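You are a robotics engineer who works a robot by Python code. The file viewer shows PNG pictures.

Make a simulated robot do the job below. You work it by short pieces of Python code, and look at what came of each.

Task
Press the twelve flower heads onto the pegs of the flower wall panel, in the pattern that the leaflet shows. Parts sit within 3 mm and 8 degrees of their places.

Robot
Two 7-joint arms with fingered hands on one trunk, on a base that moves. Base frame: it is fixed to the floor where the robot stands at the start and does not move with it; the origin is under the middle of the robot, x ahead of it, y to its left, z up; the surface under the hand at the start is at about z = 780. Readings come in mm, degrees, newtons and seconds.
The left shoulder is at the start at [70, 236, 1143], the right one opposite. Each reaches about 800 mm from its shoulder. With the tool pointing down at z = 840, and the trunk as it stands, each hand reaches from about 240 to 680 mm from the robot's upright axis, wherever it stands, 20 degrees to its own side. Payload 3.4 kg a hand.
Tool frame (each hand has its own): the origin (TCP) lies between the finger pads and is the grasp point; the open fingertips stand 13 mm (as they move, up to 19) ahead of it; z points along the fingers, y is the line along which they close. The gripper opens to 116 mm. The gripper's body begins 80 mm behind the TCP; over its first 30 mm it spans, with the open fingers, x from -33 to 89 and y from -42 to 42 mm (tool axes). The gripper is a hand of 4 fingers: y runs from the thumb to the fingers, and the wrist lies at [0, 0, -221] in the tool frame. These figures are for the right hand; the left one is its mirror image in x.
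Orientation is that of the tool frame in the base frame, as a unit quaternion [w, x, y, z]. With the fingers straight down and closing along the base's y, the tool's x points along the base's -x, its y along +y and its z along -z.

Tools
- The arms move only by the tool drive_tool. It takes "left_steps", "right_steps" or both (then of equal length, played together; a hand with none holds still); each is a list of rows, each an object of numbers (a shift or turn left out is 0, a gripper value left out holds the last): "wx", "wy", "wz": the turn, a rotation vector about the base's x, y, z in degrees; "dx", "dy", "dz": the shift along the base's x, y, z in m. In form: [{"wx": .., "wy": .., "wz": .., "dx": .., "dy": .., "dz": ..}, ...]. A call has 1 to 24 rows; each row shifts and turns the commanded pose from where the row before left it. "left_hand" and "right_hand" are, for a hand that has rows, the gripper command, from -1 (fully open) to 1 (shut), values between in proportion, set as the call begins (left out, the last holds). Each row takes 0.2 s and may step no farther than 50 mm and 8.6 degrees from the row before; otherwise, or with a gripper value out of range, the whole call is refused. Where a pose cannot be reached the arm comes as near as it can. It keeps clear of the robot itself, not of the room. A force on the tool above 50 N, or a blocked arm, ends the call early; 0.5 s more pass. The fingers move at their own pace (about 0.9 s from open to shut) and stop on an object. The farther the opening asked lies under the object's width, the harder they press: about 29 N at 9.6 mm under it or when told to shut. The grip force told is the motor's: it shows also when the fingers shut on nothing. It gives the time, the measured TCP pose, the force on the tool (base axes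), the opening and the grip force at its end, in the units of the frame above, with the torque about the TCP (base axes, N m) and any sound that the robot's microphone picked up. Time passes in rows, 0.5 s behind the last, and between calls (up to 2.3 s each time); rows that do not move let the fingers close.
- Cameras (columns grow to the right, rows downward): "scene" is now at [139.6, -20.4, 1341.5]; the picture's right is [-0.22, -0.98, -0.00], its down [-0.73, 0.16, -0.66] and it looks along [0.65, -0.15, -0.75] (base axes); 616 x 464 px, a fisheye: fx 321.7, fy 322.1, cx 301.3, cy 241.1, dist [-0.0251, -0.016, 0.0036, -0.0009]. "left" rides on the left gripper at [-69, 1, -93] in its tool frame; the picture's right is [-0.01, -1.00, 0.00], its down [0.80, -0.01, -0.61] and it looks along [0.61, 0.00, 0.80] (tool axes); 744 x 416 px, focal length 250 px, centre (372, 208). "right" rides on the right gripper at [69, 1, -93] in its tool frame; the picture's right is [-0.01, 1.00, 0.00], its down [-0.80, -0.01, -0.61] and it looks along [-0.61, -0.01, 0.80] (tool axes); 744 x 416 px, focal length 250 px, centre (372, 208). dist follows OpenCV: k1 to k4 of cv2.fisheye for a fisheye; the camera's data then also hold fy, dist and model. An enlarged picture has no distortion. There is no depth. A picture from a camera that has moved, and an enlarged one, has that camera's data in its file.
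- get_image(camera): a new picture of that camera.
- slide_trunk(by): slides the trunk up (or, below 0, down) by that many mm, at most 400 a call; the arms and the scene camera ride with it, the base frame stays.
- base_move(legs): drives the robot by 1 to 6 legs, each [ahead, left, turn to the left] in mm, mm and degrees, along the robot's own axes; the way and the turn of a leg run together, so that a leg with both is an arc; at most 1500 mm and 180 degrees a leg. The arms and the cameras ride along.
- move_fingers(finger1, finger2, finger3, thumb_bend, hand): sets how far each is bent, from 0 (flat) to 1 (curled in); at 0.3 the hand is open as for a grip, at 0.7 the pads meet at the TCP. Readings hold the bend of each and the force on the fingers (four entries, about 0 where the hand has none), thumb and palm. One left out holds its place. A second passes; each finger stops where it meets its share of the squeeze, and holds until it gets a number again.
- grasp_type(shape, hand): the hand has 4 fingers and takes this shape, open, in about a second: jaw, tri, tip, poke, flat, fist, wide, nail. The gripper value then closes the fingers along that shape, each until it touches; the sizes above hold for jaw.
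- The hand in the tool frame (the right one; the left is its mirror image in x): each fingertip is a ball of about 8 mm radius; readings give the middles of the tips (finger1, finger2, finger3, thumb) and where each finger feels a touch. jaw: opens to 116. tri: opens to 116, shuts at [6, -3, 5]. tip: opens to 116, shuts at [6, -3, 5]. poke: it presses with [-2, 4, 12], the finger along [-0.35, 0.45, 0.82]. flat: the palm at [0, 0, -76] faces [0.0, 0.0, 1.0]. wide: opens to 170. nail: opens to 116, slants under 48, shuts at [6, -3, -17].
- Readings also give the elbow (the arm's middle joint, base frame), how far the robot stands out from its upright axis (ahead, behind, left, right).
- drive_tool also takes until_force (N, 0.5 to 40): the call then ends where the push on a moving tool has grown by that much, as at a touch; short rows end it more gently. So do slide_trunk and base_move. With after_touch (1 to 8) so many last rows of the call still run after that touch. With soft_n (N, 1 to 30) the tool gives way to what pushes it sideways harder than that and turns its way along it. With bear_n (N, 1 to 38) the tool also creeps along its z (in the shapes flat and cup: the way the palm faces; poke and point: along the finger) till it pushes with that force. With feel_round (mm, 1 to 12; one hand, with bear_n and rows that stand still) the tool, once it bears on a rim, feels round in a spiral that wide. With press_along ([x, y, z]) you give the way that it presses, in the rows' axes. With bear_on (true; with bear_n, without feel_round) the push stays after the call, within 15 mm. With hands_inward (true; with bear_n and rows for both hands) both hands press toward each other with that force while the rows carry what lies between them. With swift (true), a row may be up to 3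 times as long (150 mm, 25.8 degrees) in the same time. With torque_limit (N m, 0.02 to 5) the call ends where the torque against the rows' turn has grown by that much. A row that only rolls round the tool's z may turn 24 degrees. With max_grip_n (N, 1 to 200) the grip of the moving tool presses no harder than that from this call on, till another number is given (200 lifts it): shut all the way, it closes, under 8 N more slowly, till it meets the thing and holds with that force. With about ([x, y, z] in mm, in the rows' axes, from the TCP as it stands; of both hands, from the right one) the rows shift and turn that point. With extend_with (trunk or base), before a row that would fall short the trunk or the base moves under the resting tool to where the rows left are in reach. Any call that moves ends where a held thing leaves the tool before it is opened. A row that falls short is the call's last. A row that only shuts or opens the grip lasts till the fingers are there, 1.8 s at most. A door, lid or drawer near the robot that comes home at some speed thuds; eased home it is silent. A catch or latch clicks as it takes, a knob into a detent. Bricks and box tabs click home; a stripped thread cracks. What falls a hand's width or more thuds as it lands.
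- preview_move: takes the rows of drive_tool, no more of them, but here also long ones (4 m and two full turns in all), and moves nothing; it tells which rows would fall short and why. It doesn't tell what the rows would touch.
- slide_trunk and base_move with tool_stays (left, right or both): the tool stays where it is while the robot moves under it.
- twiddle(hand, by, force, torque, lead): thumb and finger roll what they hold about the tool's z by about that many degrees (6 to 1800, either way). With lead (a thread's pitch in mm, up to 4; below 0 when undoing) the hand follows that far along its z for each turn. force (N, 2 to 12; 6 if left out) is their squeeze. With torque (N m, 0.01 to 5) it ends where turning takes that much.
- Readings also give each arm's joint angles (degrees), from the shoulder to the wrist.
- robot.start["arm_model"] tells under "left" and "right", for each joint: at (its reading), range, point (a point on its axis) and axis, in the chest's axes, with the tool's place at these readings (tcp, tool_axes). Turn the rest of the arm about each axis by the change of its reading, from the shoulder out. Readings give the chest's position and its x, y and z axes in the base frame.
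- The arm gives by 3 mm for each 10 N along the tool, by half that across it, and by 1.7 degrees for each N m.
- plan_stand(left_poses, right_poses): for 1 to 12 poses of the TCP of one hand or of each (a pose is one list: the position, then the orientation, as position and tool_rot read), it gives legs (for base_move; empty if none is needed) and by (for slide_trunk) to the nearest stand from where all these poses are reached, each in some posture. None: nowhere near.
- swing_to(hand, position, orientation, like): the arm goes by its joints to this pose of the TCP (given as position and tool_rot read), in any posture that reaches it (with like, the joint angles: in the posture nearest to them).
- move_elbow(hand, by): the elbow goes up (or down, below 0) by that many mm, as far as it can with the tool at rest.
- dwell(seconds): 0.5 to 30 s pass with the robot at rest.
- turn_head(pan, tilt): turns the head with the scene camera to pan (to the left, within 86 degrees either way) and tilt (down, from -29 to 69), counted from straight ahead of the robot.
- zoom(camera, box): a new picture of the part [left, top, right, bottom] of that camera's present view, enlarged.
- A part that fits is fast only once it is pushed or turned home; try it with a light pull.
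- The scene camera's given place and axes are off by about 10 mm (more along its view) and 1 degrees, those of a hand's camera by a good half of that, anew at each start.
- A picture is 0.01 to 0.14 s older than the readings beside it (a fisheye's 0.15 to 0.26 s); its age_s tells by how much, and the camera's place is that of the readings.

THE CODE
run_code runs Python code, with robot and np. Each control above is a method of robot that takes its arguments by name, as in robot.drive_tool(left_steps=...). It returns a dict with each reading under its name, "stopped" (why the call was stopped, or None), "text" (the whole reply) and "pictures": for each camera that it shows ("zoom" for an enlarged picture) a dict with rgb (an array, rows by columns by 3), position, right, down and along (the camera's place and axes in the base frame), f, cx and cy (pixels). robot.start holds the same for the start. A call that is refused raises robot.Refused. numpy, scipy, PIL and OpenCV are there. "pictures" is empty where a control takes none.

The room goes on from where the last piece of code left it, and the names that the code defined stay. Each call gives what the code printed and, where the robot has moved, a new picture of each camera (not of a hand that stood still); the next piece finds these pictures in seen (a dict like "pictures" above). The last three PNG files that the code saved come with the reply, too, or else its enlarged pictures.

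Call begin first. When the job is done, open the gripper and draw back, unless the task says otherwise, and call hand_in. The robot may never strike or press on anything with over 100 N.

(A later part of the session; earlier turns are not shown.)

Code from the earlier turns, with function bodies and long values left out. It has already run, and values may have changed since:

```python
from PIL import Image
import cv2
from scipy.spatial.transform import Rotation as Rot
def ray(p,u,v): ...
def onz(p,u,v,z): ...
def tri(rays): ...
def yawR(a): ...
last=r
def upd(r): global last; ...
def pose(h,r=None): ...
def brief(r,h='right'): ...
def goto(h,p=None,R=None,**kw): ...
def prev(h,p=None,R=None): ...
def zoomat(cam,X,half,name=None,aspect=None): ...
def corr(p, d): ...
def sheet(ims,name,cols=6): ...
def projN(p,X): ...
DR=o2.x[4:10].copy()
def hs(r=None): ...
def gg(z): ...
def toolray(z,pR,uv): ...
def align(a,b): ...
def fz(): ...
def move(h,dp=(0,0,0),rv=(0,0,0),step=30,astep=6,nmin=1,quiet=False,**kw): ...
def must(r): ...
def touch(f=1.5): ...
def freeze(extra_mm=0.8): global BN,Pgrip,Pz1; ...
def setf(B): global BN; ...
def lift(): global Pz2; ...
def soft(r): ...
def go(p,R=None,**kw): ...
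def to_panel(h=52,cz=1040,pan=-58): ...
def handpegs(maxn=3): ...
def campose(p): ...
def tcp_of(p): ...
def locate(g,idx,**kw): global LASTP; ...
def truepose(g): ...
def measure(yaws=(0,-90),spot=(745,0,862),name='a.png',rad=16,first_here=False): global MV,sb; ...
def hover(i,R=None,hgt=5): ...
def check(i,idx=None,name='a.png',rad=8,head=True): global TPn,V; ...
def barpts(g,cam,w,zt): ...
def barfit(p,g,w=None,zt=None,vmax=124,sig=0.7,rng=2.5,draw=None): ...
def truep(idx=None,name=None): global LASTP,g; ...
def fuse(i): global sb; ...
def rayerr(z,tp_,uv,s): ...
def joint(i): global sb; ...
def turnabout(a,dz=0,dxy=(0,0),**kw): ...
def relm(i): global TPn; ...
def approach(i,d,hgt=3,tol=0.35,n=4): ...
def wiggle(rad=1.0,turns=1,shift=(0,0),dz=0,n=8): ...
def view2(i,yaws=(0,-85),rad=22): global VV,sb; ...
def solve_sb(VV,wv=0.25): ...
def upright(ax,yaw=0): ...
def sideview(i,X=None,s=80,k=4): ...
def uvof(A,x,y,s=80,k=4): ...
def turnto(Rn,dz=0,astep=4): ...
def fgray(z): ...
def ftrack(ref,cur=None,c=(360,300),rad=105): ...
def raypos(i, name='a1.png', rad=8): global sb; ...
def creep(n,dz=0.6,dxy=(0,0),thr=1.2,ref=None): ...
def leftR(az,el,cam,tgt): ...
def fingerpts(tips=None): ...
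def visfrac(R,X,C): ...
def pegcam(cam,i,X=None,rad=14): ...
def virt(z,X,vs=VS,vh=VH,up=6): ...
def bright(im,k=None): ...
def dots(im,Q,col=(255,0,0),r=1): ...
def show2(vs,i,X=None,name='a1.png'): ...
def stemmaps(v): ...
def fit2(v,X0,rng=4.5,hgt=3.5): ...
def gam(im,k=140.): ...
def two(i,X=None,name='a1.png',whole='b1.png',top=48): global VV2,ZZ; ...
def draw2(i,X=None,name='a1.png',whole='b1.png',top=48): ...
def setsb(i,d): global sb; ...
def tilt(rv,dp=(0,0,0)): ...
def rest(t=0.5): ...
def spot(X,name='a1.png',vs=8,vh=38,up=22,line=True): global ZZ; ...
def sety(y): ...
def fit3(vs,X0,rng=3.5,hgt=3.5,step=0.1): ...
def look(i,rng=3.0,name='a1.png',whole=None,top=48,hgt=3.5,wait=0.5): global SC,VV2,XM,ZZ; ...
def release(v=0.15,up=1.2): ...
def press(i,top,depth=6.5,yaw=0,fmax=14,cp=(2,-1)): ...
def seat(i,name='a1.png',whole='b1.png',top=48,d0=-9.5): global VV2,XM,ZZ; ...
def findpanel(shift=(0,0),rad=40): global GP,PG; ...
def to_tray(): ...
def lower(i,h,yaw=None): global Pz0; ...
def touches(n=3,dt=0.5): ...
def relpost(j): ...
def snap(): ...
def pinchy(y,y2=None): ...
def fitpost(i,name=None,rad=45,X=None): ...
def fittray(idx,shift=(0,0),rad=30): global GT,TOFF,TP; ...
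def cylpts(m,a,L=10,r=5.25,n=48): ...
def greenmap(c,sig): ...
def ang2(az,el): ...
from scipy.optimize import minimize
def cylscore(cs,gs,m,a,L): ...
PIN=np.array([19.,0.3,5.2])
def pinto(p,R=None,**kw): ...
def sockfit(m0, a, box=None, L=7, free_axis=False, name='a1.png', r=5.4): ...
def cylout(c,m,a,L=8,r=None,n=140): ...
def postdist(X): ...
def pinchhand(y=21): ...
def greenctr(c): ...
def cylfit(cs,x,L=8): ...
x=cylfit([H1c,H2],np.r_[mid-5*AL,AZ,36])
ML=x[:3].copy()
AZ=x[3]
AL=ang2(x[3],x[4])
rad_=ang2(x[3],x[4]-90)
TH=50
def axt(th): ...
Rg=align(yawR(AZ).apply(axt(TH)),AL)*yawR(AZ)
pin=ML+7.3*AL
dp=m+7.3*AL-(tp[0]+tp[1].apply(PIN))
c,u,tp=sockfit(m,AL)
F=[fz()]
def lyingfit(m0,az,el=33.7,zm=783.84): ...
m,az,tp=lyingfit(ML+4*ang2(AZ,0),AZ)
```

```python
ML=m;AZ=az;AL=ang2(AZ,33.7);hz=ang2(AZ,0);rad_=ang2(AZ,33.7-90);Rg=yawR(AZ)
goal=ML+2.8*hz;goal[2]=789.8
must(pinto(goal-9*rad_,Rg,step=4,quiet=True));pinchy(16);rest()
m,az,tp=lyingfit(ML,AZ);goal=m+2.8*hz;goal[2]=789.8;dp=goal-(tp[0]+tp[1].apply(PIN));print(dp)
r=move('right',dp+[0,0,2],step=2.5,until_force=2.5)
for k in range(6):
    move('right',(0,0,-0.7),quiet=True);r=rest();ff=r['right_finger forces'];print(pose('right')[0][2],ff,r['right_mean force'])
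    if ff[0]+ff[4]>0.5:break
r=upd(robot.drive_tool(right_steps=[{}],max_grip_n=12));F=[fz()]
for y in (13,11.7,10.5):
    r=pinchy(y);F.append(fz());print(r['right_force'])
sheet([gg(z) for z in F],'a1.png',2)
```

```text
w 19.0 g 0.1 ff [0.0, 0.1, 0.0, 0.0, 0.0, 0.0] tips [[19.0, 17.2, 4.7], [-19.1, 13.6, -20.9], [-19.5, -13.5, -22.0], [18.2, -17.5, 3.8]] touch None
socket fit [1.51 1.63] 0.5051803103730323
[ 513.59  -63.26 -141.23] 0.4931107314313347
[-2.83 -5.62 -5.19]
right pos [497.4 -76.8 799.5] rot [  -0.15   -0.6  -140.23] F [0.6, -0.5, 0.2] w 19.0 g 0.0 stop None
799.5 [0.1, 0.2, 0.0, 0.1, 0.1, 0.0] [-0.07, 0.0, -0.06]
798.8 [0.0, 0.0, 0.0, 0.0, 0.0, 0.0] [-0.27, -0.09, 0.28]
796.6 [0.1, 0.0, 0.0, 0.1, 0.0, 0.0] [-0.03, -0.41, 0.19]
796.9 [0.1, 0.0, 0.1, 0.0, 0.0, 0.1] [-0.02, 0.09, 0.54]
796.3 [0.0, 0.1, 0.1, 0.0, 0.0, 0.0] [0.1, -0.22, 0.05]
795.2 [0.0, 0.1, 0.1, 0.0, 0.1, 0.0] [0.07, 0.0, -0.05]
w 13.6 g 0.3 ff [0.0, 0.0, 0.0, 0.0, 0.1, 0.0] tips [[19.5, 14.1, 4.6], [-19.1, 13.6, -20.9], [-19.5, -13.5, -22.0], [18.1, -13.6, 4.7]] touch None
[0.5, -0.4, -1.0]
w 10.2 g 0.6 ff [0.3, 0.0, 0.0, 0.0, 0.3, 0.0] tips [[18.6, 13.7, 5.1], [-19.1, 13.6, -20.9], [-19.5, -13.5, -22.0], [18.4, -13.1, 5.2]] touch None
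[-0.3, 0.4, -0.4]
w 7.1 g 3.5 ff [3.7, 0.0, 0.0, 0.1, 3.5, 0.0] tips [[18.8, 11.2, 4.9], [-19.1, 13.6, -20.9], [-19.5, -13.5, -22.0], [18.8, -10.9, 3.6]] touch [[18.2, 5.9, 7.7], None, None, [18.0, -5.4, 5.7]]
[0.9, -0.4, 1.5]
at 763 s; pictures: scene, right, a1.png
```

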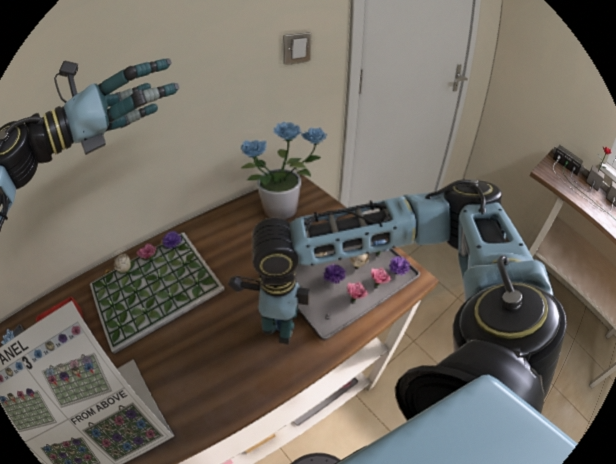

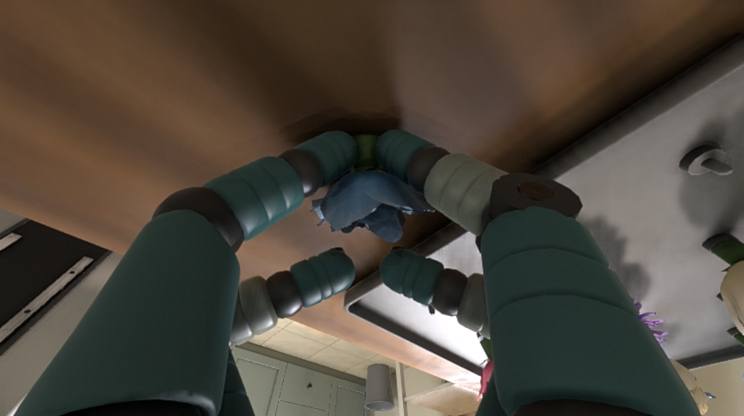

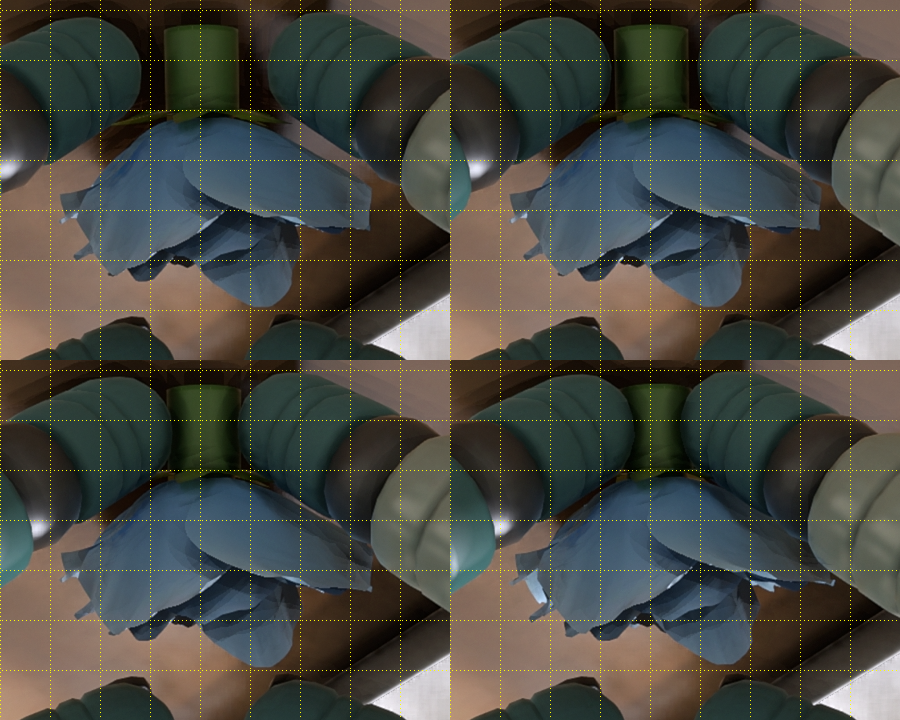

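```python
pinchy(12.3)
for k in range(5):
    move('right',(0,0,-0.6),quiet=True);r=rest();ff=r['right_finger forces'];print(pose('right')[0][2],ff,r['right_mean force'])
    if r['right_mean force'][2]>0.7:break
pinchy(11.3);r=pinchy(10.3);print(r['right_force']);Pp=fz();F=[Pp]
soft(move('right',(0,0,2),step=0.7,quiet=True));hs();soft(move('right',(0,0,5),step=1.5,quiet=True));rest();hs();F.append(fz());ftrack(Pp,F[-1],c=(365,215),rad=75)
sheet([gg(z) for z in F],'a1.png',2)
```

```text
w 9.6 g 0.4 ff [0.5, 0.1, 0.1, 0.0, 0.3, 0.0] tips [[19.3, 12.8, 5.4], [-19.1, 13.6, -20.9], [-19.5, -13.5, -22.0], [17.7, -12.0, 4.1]] touch [[16.8, 6.1, 6.9], None, None, [16.6, -5.2, 5.8]]
['stopped in row 1 (right hand): the held thing left the tool; the commanded pose is now the measured one']
right pos [498.6 -76.4 795.3] rot [  -0.15   -0.6  -140.23] F [0.5, -0.6, -0.2] w 9.5 g 0.6 stop stopped in row 1 (right hand): the held thing left the tool; the commanded pose is now the measured one
795.2 [0.1, 0.0, 0.0, 0.1, 0.1, 0.1] [-0.11, 0.38, 0.3]
795.2 [0.2, 0.0, 0.0, 0.0, 0.3, 0.1] [-0.05, -0.1, -0.15]
793.6 [2.9, 0.1, 0.0, 0.0, 0.3, 0.0] [-0.27, -0.49, 1.93]
w 10.2 g 1.3 ff [0.5, 0.0, 0.1, 0.0, 1.6, 0.1] tips [[19.3, 12.7, 5.5], [-19.1, 13.6, -20.9], [-19.5, -13.5, -22.0], [19.1, -12.9, 4.4]] touch [[19.2, 6.8, 6.9], None, None, [19.3, -12.1, 12.1]]
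w 8.2 g 1.6 ff [2.5, 0.0, 0.0, 0.1, 1.4, 0.1] tips [[18.5, 10.9, 4.3], [-19.1, 13.6, -20.9], [-19.5, -13.5, -22.0], [17.6, -12.0, 3.8]] touch [[18.6, 7.7, 9.6], None, None, [16.6, -5.8, 5.8]]
[0.2, 0.2, 1.2]
['stopped in row 2 (right hand): the held thing left the tool; the commanded pose is now the measured one']
right pos [497.9 -77.9 793.5] rot [  -0.3    -0.3  -140.12] F [-0.2, 0.9, 0.1] w 8.7 g 0.7 stop stopped in row 2 (right hand): the held thing left the tool; the commanded pose is now the measured one
w 8.7 g 0.7 ff [0.9, 0.0, 0.0, 0.1, 0.7, 0.0] tips [[19.0, 10.0, 5.1], [-19.1, 13.6, -20.9], [-19.5, -13.5, -22.0], [16.2, -13.1, 3.8]] touch [[16.6, 4.2, 7.1], None, None, [16.2, -6.8, 6.2]]
['stopped in row 4 (right hand): the held thing left the tool; the commanded pose is now the measured one']
right pos [497.9 -78.  799.2] rot [  -0.15   -0.45 -140.12] F [-0.1, 0.4, 0.1] w 6.6 g 0.0 stop stopped in row 4 (right hand): the held thing left the tool; the commanded pose is now the measured one
w 6.7 g 0.1 ff [0.0, 0.0, 0.1, 0.1, 0.0, 0.1] tips [[19.0, 10.0, 5.1], [-19.1, 13.6, -20.9], [-19.5, -13.5, -22.0], [17.7, -10.6, 4.2]] touch None
   bloom shift px [ -9.3 -10.3] scale 0.9246 rot 5.07 cc 0.75
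at 774 s; pictures: scene, right, a1.png
```

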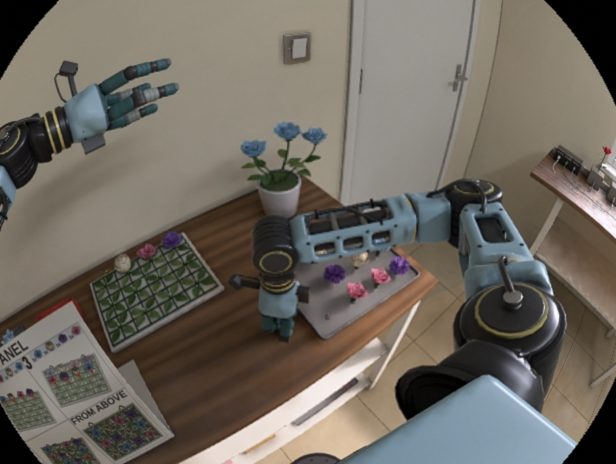

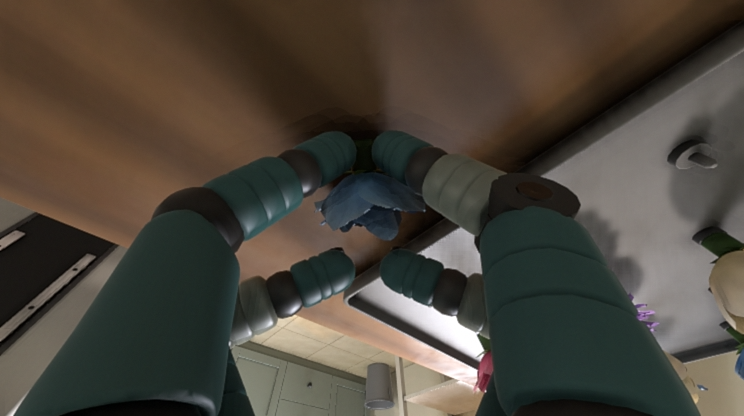

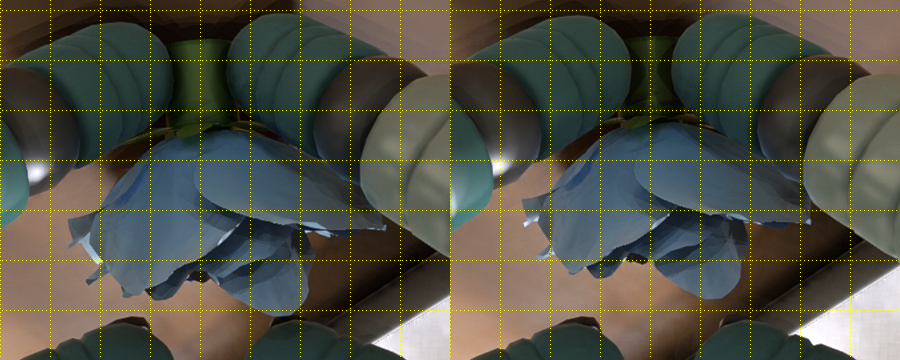

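```python
r=upd(robot.drive_tool(right_steps=[{}],max_grip_n=15));pinchy(21);must(move('right',-8*rad_,step=4,quiet=True));rest()
m,az,tp=lyingfit(ML+3*hz,AZ);ML=m;AZ=az
must(move('right',-30*rad_,step=8,quiet=True));must(move('right',(0,0,30),step=15,quiet=True))
upd(robot.grasp_type(shape='jaw',hand='right'));r=upd(robot.drive_tool(right_steps=[{}],right_hand=0.0,max_grip_n=10))
CO=[]
for t,yw in (([665,-40,862],-50),([630,-10,850],-50)):
    must(goto('right',t,yawR(yw),step=25,astep=8,quiet=True));rest();CO.append(corr(zoomat('right',[662,-28,792],62),DR))
sheet([gam(c['rgb'],150.) for c in CO],'b1.png',2);print(last['right_joint angles']);tp=truep()
```

```text
w 25.7 g 0.0 ff [0.0, 0.0, 0.0, 0.1, 0.0, 0.0] tips [[19.6, 20.5, 5.3], [-19.1, 13.6, -20.9], [-19.5, -13.5, -22.0], [17.4, -20.7, 4.8]] touch None
socket fit [2.19 2.12] 0.5962612719629866
[ 510.88  -65.53 -137.93] 0.5959097705665627
[74.6, 38.3, -80.9, 85.6, 78.0, -88.3, 8.7]
bars off [ 0.28 -2.62 -0.39] score 0.75 n 71
at 786 s; pictures: scene, right, a1.png, b1.png
```

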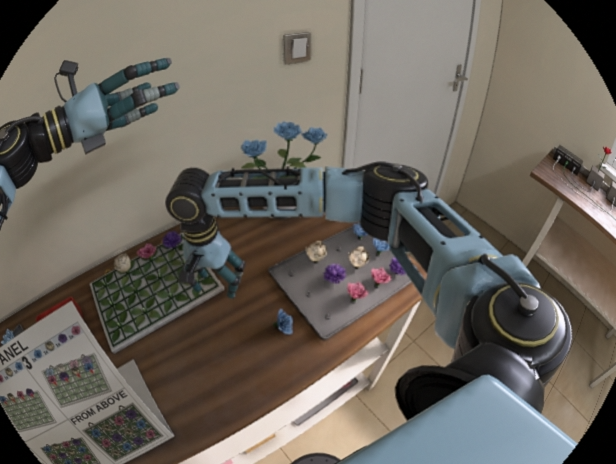

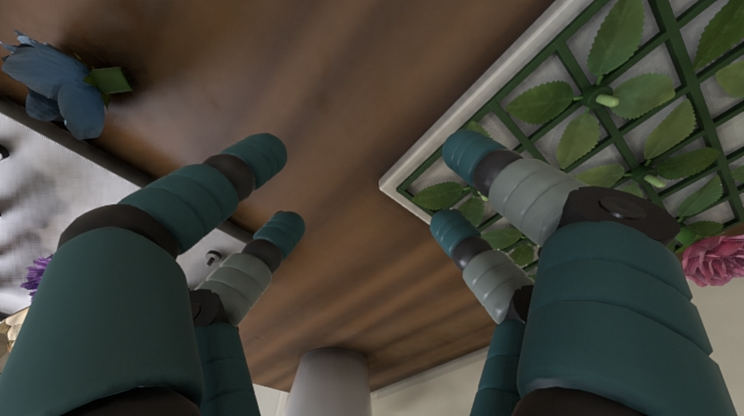

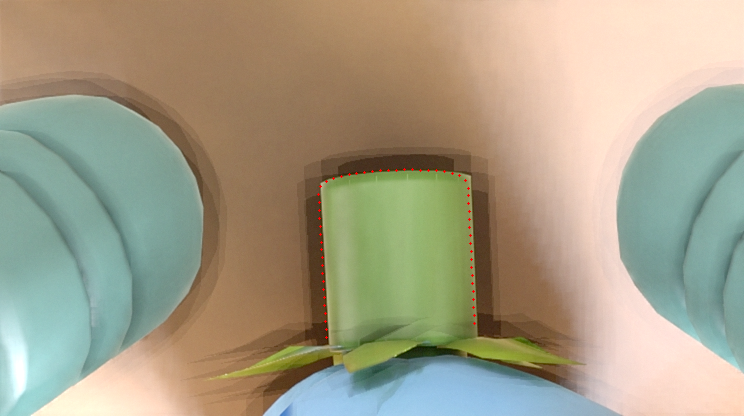

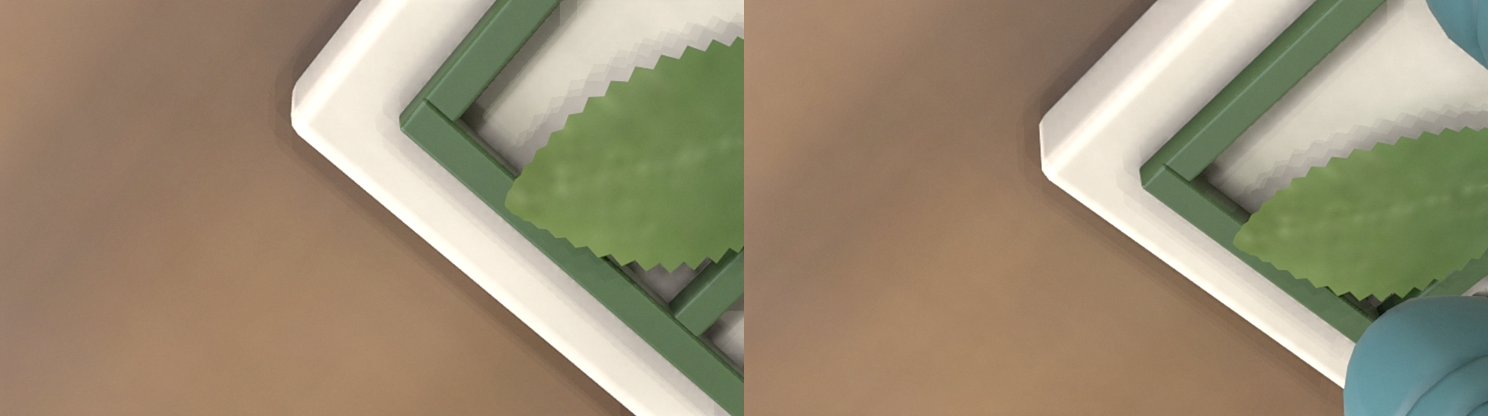

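```python
BC,e=tri([ray(CO[0],299,127),ray(CO[1],305,172)]);GC,e2=tri([ray(CO[0],402,128),ray(CO[1],399,183)]);print(BC,e,GC,e2)
AL=ang2(AZ,33.7);hz=ang2(AZ,0);lat=ang2(AZ+90,0)
r=upd(robot.drive_tool(right_steps=[{}],right_hand=0.47,max_grip_n=10))
Rc=Rot.from_rotvec(-20*lat,degrees=True)*yawR(AZ+90);cen=ML+26.4*AL+[0,0,1.5];tcp=cen-Rc.apply([0,0,5])
must(goto('right',tcp-Rc.apply([0,0,60]),Rc,step=20,astep=7,quiet=True));rest()
must(goto('right',tcp-Rc.apply([0,0,28]),Rc,step=6,until_force=2.5,quiet=True));rest();brief(last)
z=fz();c=corr(z,DR);im=gam(z['rgb'],150.);tp=tcp_of(z);print(tp[1].inv().apply(cen-tp[0]))
for s1 in(-1,1):
    for s2 in(-1,1): dots(im,[projN(c,cen+Rc.apply([19*s1,22*s2,0])),projN(c,cen+Rc.apply([19*s1,14.4*s2,0]))],r=3)
Image.fromarray(im).save('a1.png')
```

```text
[656.51 -30.2  792.54] [np.float64(0.736165615344095), np.float64(0.7361656153441087)] [663.56 -23.   796.61] [np.float64(0.766590772706298), np.float64(0.7665907727062904)]
right pos [501.4 -73.  829.2] rot [-18.74   8.54 -47.32] F [-0.3, 0.6, 0.4] w 29.1 g 0.0 stop None
[-0.03  1.2  31.5 ]
at 792 s; pictures: scene, right, a1.png
```

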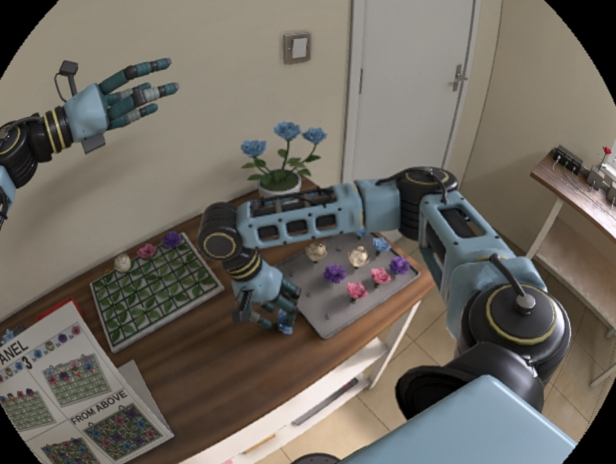

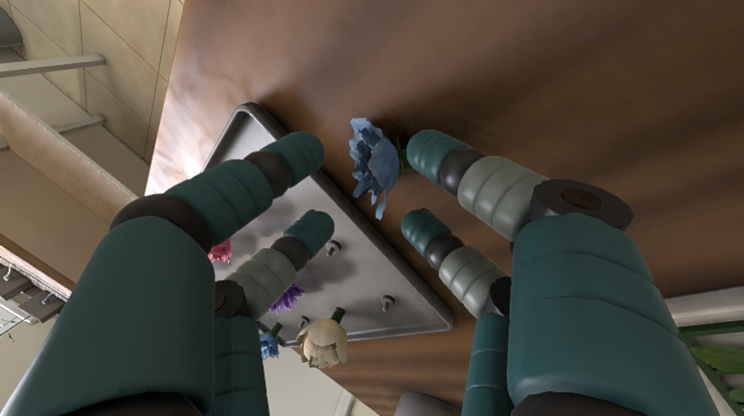

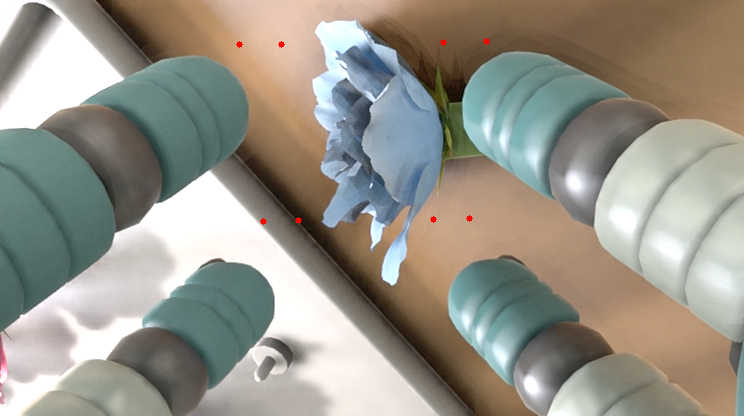

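```python
r=move('right',Rc.apply([0,0.5,25.5]),step=3,until_force=2.5);hs()
for y in (17,14.5,13): r=sety(y)
r=sety([12,12.7,12.7,10.8]);ff=np.array(r['right_finger forces'])[[0,1,2,4]]
if ff.sum()<3: r=sety([11,11.7,11.7,9.5])
Pn=fz();soft(move('right',(0,0,6),step=2,quiet=True));hs();rest();hs();Pq=fz()
sheet([gg(Pn),gg(Pq)],'a1.png',2)
Hs=corr(robot.zoom(camera='right',box=[340,155,464,224])['pictures']['zoom'],DR);Image.fromarray(gam(Hs['rgb'],110.)).save('b1.png');tpH=tcp_of(robot.get_image(camera='right')['pictures']['right'])
```

```text
right pos [496.4 -78.  806.6] rot [-19.21   8.66 -47.19] F [-0.6, 1.2, 0.3] w 29.1 g 0.1 stop None
w 29.1 g 0.1 ff [0.0, 0.0, 0.0, 0.0, 0.0, 0.0] tips [[19.4, 22.7, 5.7], [-19.1, 24.0, 5.4], [-19.0, -22.7, 4.2], [17.5, -22.9, 4.8]] touch None
w 21.6 g 0.0 ff [0.0, 0.1, 0.0, 0.0, 0.1, 0.1] tips [[18.9, 17.4, 4.9], [-19.4, 19.0, 4.2], [-19.0, -17.6, 4.6], [18.2, -18.2, 5.2]] touch None
w 15.7 g 0.1 ff [0.0, 0.0, 0.1, 0.0, 0.0, 0.0] tips [[19.1, 16.0, 4.5], [-18.8, 15.5, 4.1], [-18.8, -14.8, 5.6], [17.4, -14.8, 4.9]] touch None
w 13.5 g 1.2 ff [0.3, 0.8, 0.7, 0.0, 0.2, 0.0] tips [[18.8, 14.4, 5.0], [-19.3, 12.2, 5.4], [-19.1, -13.7, 6.0], [17.8, -13.7, 3.9]] touch [None, [-14.7, 7.1, 5.1], [-13.8, -8.3, 5.7], None]
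w 10.6 g 1.1 ff [1.4, 0.1, 0.4, 0.1, 1.4, 0.1] tips [[19.4, 14.6, 5.6], [-19.2, 14.0, 5.2], [-19.4, -15.7, 4.2], [18.7, -12.2, 5.0]] touch [[15.4, 7.9, 5.3], None, [-13.8, -9.1, 5.4], [16.7, -5.7, 6.3]]
w 9.8 g 3.8 ff [2.2, 1.2, 0.9, 0.0, 3.1, 0.0] tips [[19.5, 14.7, 4.2], [-19.4, 15.4, 5.0], [-18.9, -13.7, 4.7], [17.7, -10.0, 4.9]] touch [[16.0, 8.7, 4.0], [-16.0, 8.9, 4.7], [-13.8, -6.7, 6.5], [14.5, -4.8, 5.7]]
w 9.8 g 3.5 ff [2.2, 1.1, 0.9, 0.1, 3.1, 0.0] tips [[19.5, 14.7, 4.2], [-19.4, 15.4, 5.0], [-18.9, -13.7, 4.7], [17.7, -10.0, 4.9]] touch [[16.1, 9.2, 4.3], [-15.7, 9.6, 5.0], [-15.1, -6.9, 5.7], [14.9, -4.6, 6.9]]
at 800 s; pictures: scene, right, a1.png, b1.png
```

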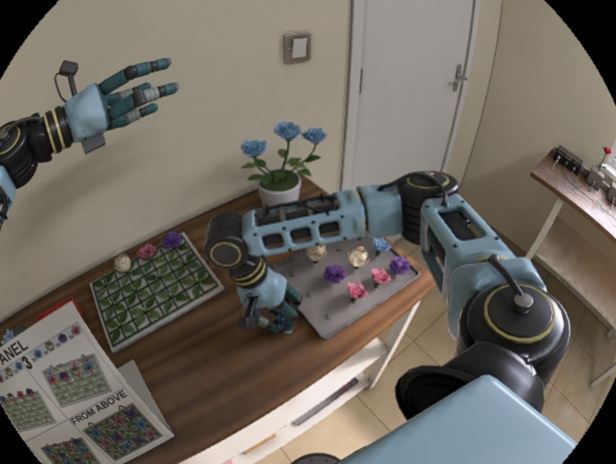

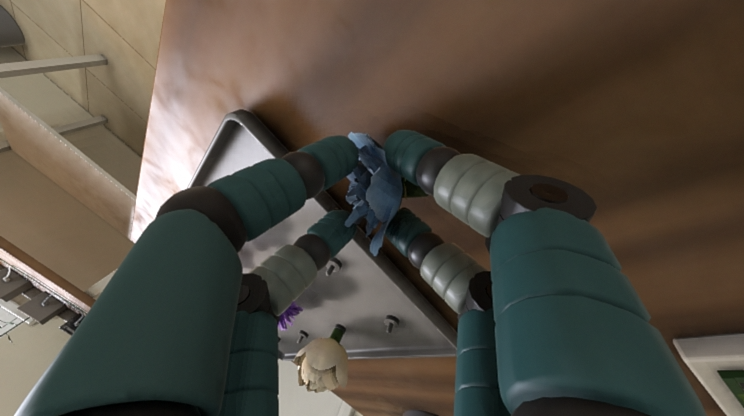

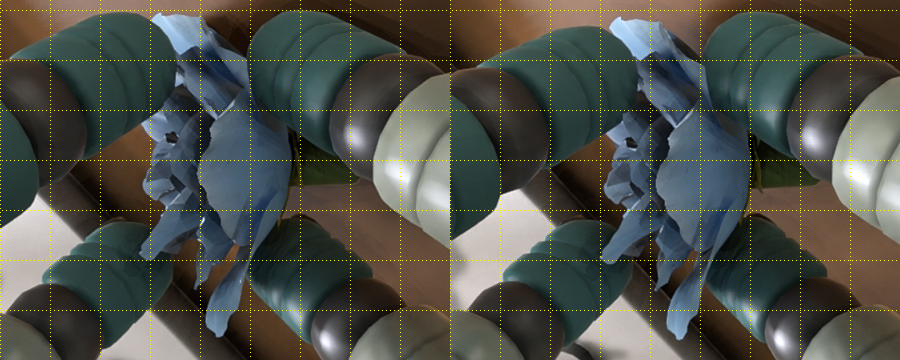

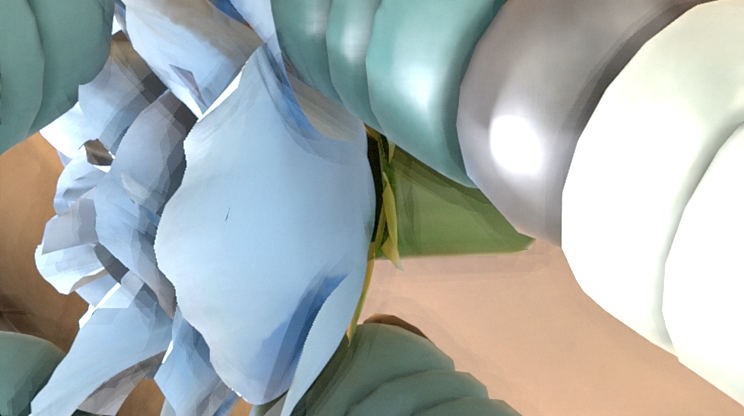

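```python
o_,d_=toolray(Hs,tpH,(535,175));mt=o_+d_*(0-o_[0])/d_[0];print('mouth in tool',mt)
AZc=-135.8;hzc=ang2(AZc,0);latc=ang2(AZc+90,0);Rk=Rot.from_rotvec(-7*latc,degrees=True)*yawR(AZc+90)
goal=BC-6*hzc+[0,0,5.4];t=goal-Rk.apply(mt);print(t)
p0=pose('right')[0];go([p0[0]+10,p0[1]+3,828],step=6);go([t[0],t[1],t[2]+22],Rk,step=14,astep=3);go([t[0],t[1],t[2]+7],step=4);rest();hs()
def cornerpic(name='b1.png'):
    global Hs,tpH
    Hs=corr(robot.zoom(camera='right',box=[340,135,464,204])['pictures']['zoom'],DR);tpH=tcp_of(robot.get_image(camera='right')['pictures']['right']);im=gam(Hs['rgb'],150.)
    dots(im,[projN(Hs,BC)],(255,0,0),3);dots(im,[projN(Hs,tpH[0]+tpH[1].apply(mt))],(255,255,0),3);Image.fromarray(im).save(name);print('mouth - goal',tpH[0]+tpH[1].apply(mt)-goal)
cornerpic();spot(BC,line=False,vs=8,vh=38,up=10)
```

```text
mouth in tool [ 0.   27.87 11.14]
[641.96 -44.36 812.4 ]
w 9.8 g 3.0 ff [2.2, 1.1, 0.9, 0.1, 2.9, 0.0] tips [[19.5, 14.7, 4.2], [-19.4, 15.4, 5.0], [-18.9, -13.7, 4.7], [17.7, -10.0, 4.9]] touch [[16.2, 9.3, 3.7], [-15.0, 9.4, 4.8], [-13.5, -6.5, 6.0], [14.8, -4.8, 5.7]]
mouth - goal [-0.77 -1.1   6.94]
at 806 s; pictures: scene, right, b1.png, a1.png
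```

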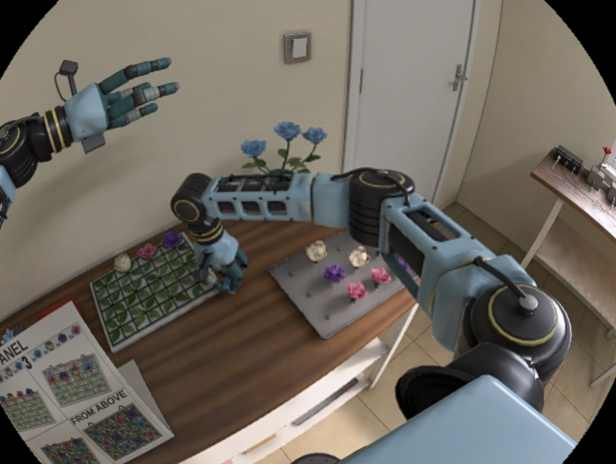

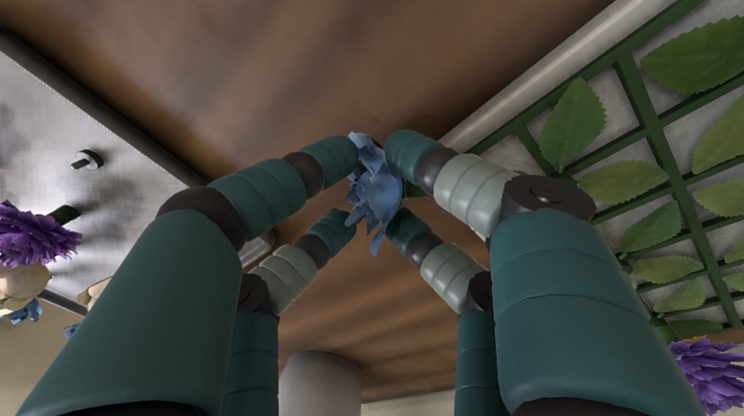

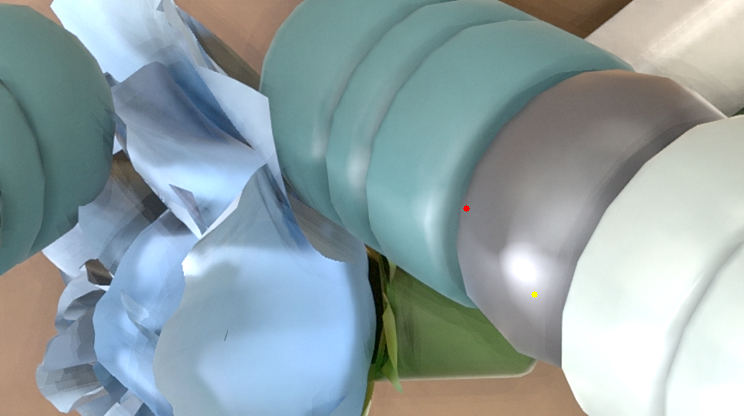

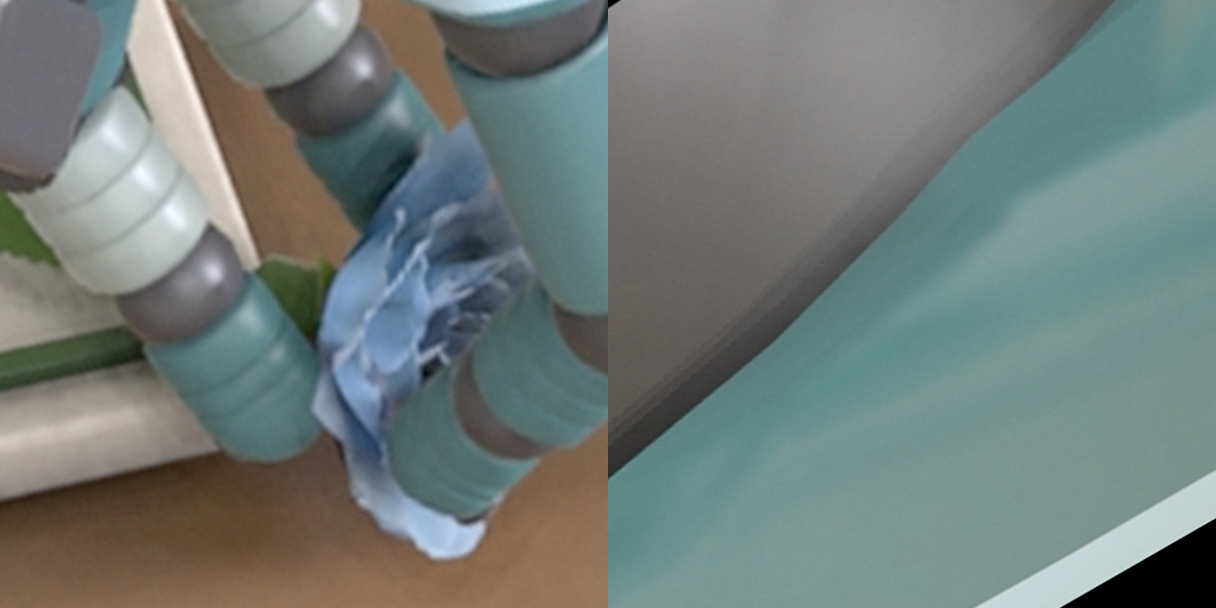

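```python
Pq=fz();soft(move('right',(0.9,1.2,-3),step=1.5,quiet=True))
for k in range(9):
    r=move('right',(0,0,-0.9),quiet=True);d,s=ftrack(Pq,c=(360,190),rad=70);print(pose('right')[0],r['right_force'],r['right_finger forces'])
    if np.linalg.norm(d)>1.5 or abs(s-1)>0.005 or r['right_force'][2]>1.8:break
cornerpic()
```

```text
bloom shift px [-0. -0.] scale 0.9997 rot 0.00 cc 0.99
[643.  -44.7 816.4] [0.1, 0.0, 0.2] [2.2, 1.1, 0.8, 0.0, 2.9, 0.0]
   bloom shift px [-0. -0.] scale 0.9997 rot 0.00 cc 0.99
[643.  -44.6 816.3] [-0.6, 0.3, -0.1] [2.1, 1.2, 0.9, 0.1, 2.8, 0.0]
   bloom shift px [-0. -0.] scale 0.9992 rot -0.01 cc 0.99
[642.9 -42.1 813.6] [-0.5, -0.3, 0.3] [2.2, 1.1, 0.9, 0.0, 2.9, 0.1]
   bloom shift px [-1.7  0.2] scale 0.9880 rot 0.42 cc 0.93
[642.6 -43.7 814.3] [0.1, 1.2, 0.5] [2.2, 1.1, 0.8, 0.1, 2.9, 0.0]
mouth - goal [0.79 1.24 0.41]
at 808 s; pictures: scene, right, b1.png
```

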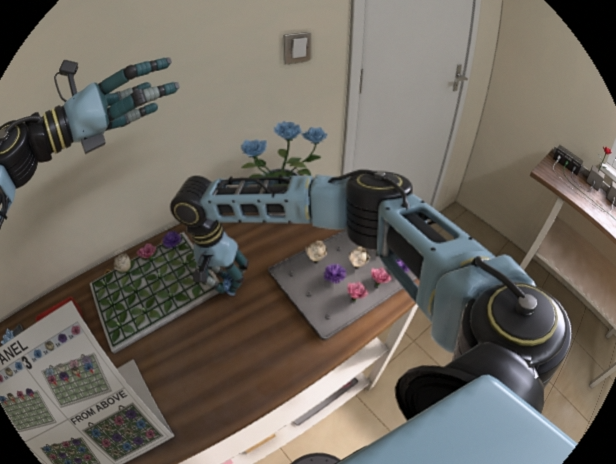

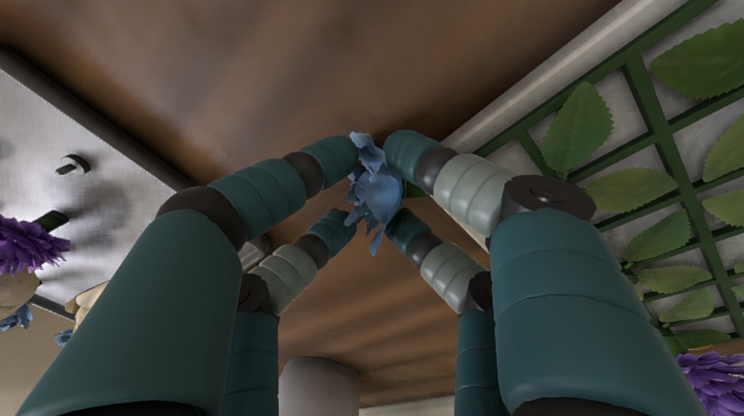

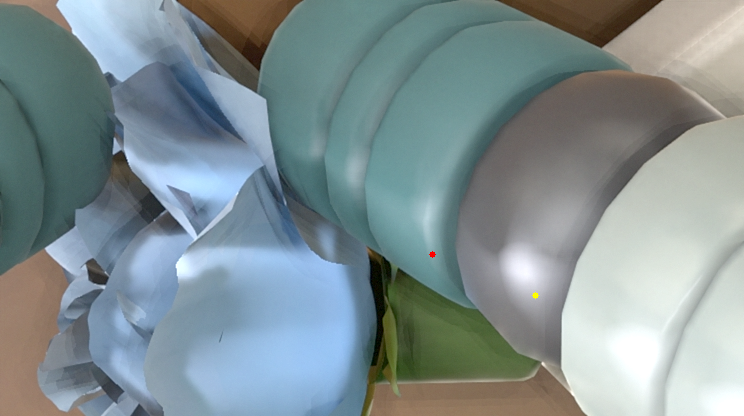

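```python
soft(move('right',(0,0,-1.2),step=0.6,quiet=True));sety(15.5);F=[fz()];sety(19);F.append(fz());sety(24);F.append(fz())
must(move('right',Rk.apply([0,0,-32]),step=5,quiet=True));must(move('right',(0,0,25),step=15,quiet=True));sheet([gg(z) for z in F],'b1.png',3)
pinchhand()
p,R=pose('right');must(move('right',R.apply([0,18,0]),quiet=True));rest();H1c=corr(zoomat('right',goal+4*hzc,62),DR)
Rg=yawR(AZc);must(pinto(goal+[0,0,62],Rg,astep=8,step=20,quiet=True));rest();H2=corr(zoomat('right',goal+4*hzc,62),DR)
x=cylfit([H1c,H2],np.r_[goal,AZc,12])
```

```text
w 18.5 g 0.1 ff [0.1, 0.0, 0.0, 0.1, 0.0, 0.0] tips [[19.0, 16.3, 3.7], [-18.5, 17.0, 4.4], [-18.8, -16.6, 4.6], [19.4, -16.6, 5.8]] touch None
w 24.5 g 0.0 ff [0.0, 0.0, 0.1, 0.0, 0.1, 0.0] tips [[18.3, 19.7, 4.9], [-19.6, 19.9, 5.2], [-19.1, -18.8, 5.7], [19.1, -20.0, 4.7]] touch None
w 32.8 g 0.1 ff [0.0, 0.0, 0.1, 0.1, 0.0, 0.1] tips [[18.5, 23.8, 5.9], [-18.9, 24.6, 4.8], [-19.0, -22.8, 4.8], [19.3, -24.0, 5.2]] touch None
w 54.7 g 0.1 ff [0.0, 0.0, 0.0, 0.0, 0.0, 0.0] tips [[18.7, 23.7, -4.3], [-19.1, 12.9, -20.3], [-19.2, -13.0, -21.0], [18.0, -44.9, 5.8]] touch None
w 75.3 g 0.0 ff [0.0, 0.0, 0.0, 0.1, 0.0, 0.0] tips [[18.8, 45.1, 3.7], [-19.1, 12.9, -20.3], [-19.2, -13.0, -21.0], [17.4, -45.9, 4.8]] touch None
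w 27.9 g 0.0 ff [0.1, 0.0, 0.0, 0.0, 0.0, 0.0] tips [[18.6, 22.3, 4.7], [-19.1, 12.9, -20.3], [-19.2, -13.0, -21.0], [17.6, -20.7, 5.5]] touch None
[ 660.14  -27.61  797.73 -131.81   16.71] [0.73 0.62]
at 825 s; pictures: scene, right, b1.png, a1.png
```

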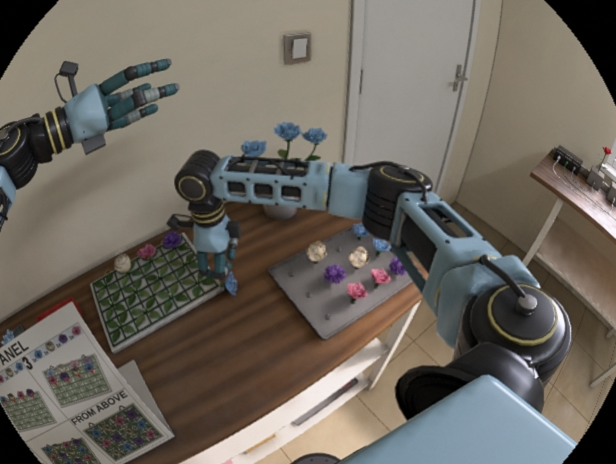

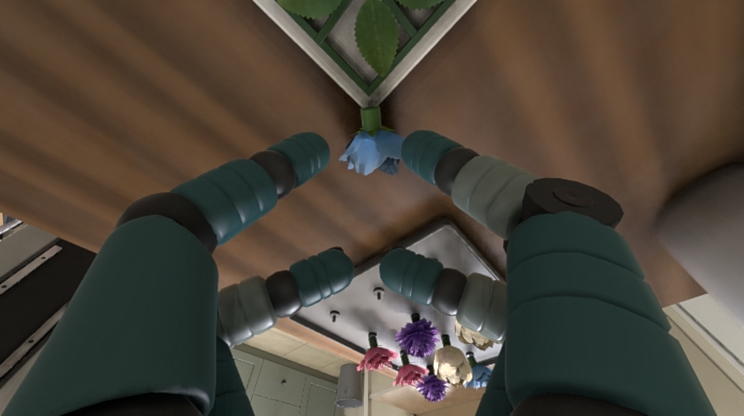

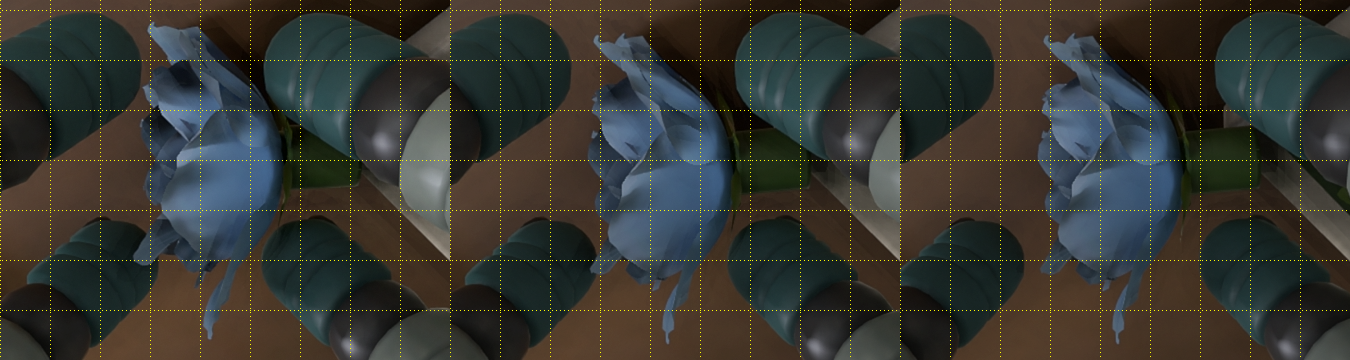

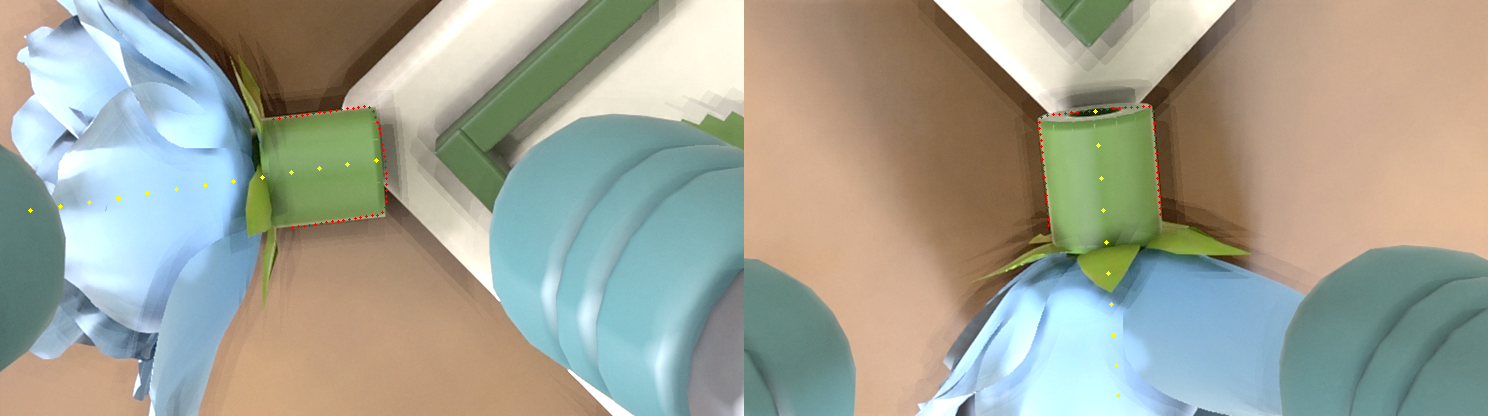

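```python
ims=[]
for el in (2,6,10):
    im=cv2.resize(gam(H2['rgb'],150.)[85:165,280:425],None,fx=4,fy=4,interpolation=cv2.INTER_CUBIC)
    m=onz(H2,351,112.5,797.9);P=cylpts(m,ang2(x[3],el),r=5.5)[:48];dots(im,(projN(H2,P)-[280,85])*4,(255,0,0),1);ims.append(im)
sheet(ims,'a1.png',3);print(m)
```

```text
[660.08 -27.55 797.9 ]
at 825 s; pictures: a1.png
```

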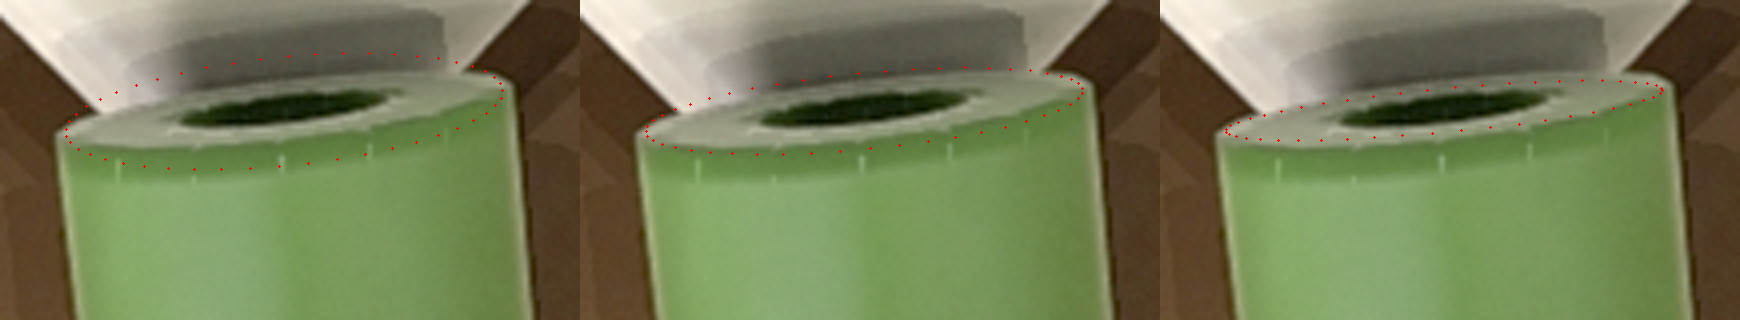

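```python
ML=m.copy();AZ=x[3];EL=8.5;AL=ang2(AZ,EL);rad_=ang2(AZ,EL-90);TH=54
Rg=align(yawR(AZ).apply(axt(TH)),AL)*yawR(AZ);pin=ML+6*AL+0.4*rad_
print(prev('right',pin-Rg.apply(PIN),Rg)[:100])
must(pinto(pin-42*rad_,Rg,step=10,quiet=True));pinchy(19);must(pinto(pin-10*rad_,Rg,step=5,until_force=2.5,quiet=True));rest();hs()
c,u,tp=sockfit(ML,AL);m=onz(c,*u,ML[2]);print('mouth',m,'was',ML,'pinch now',tp[0]+tp[1].apply(PIN))
dp=m+6*AL+0.4*rad_-(tp[0]+tp[1].apply(PIN));print(dp,10*rad_)
r=move('right',dp,step=2,until_force=2);rest();hs()
c,u,tp=sockfit(m,AL);print('mouth in tool if z as before',tp[1].inv().apply(onz(c,*u,ML[2])-tp[0]),'wanted',PIN-6*axt(TH))
```

```text
every row is in reach
right fingertips at the last pose, as now bent (base frame): [[671.0, -45.0, 7
w 24.4 g 0.1 ff [0.0, 0.1, 0.0, 0.0, 0.1, 0.0] tips [[19.3, 19.9, 5.1], [-19.1, 12.9, -20.3], [-19.2, -13.0, -21.0], [18.2, -20.1, 5.4]] touch None
w 24.4 g 0.1 ff [0.0, 0.0, 0.0, 0.0, 0.0, 0.1] tips [[19.3, 19.9, 5.1], [-19.1, 12.9, -20.3], [-19.2, -13.0, -21.0], [18.2, -20.1, 5.4]] touch None
socket fit [0.35 0.24] 0.7118660494301846
mouth [660.19 -27.95 797.9 ] was [660.08 -27.55 797.9 ] pinch now [656.55 -30.05 808.57]
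[ -0.36  -2.37 -10.18] [-0.99 -1.1  -9.89]
right pos [642.3 -47.1 793. ] rot [  31.16   14.06 -128.39] F [-0.2, -0.9, -1.0] w 24.4 g 0.0 stop None
w 24.4 g 0.0 ff [0.1, 0.0, 0.0, 0.0, 0.0, 0.0] tips [[19.3, 19.9, 5.1], [-19.1, 12.9, -20.3], [-19.2, -13.0, -21.0], [18.2, -20.1, 5.4]] touch None
socket fit [0.16 0.14] 0.8061905030991533
mouth in tool if z as before [24.37  1.56  7.29] wanted [23.85  0.3   8.73]
at 832 s; pictures: scene, right, a1.png
```

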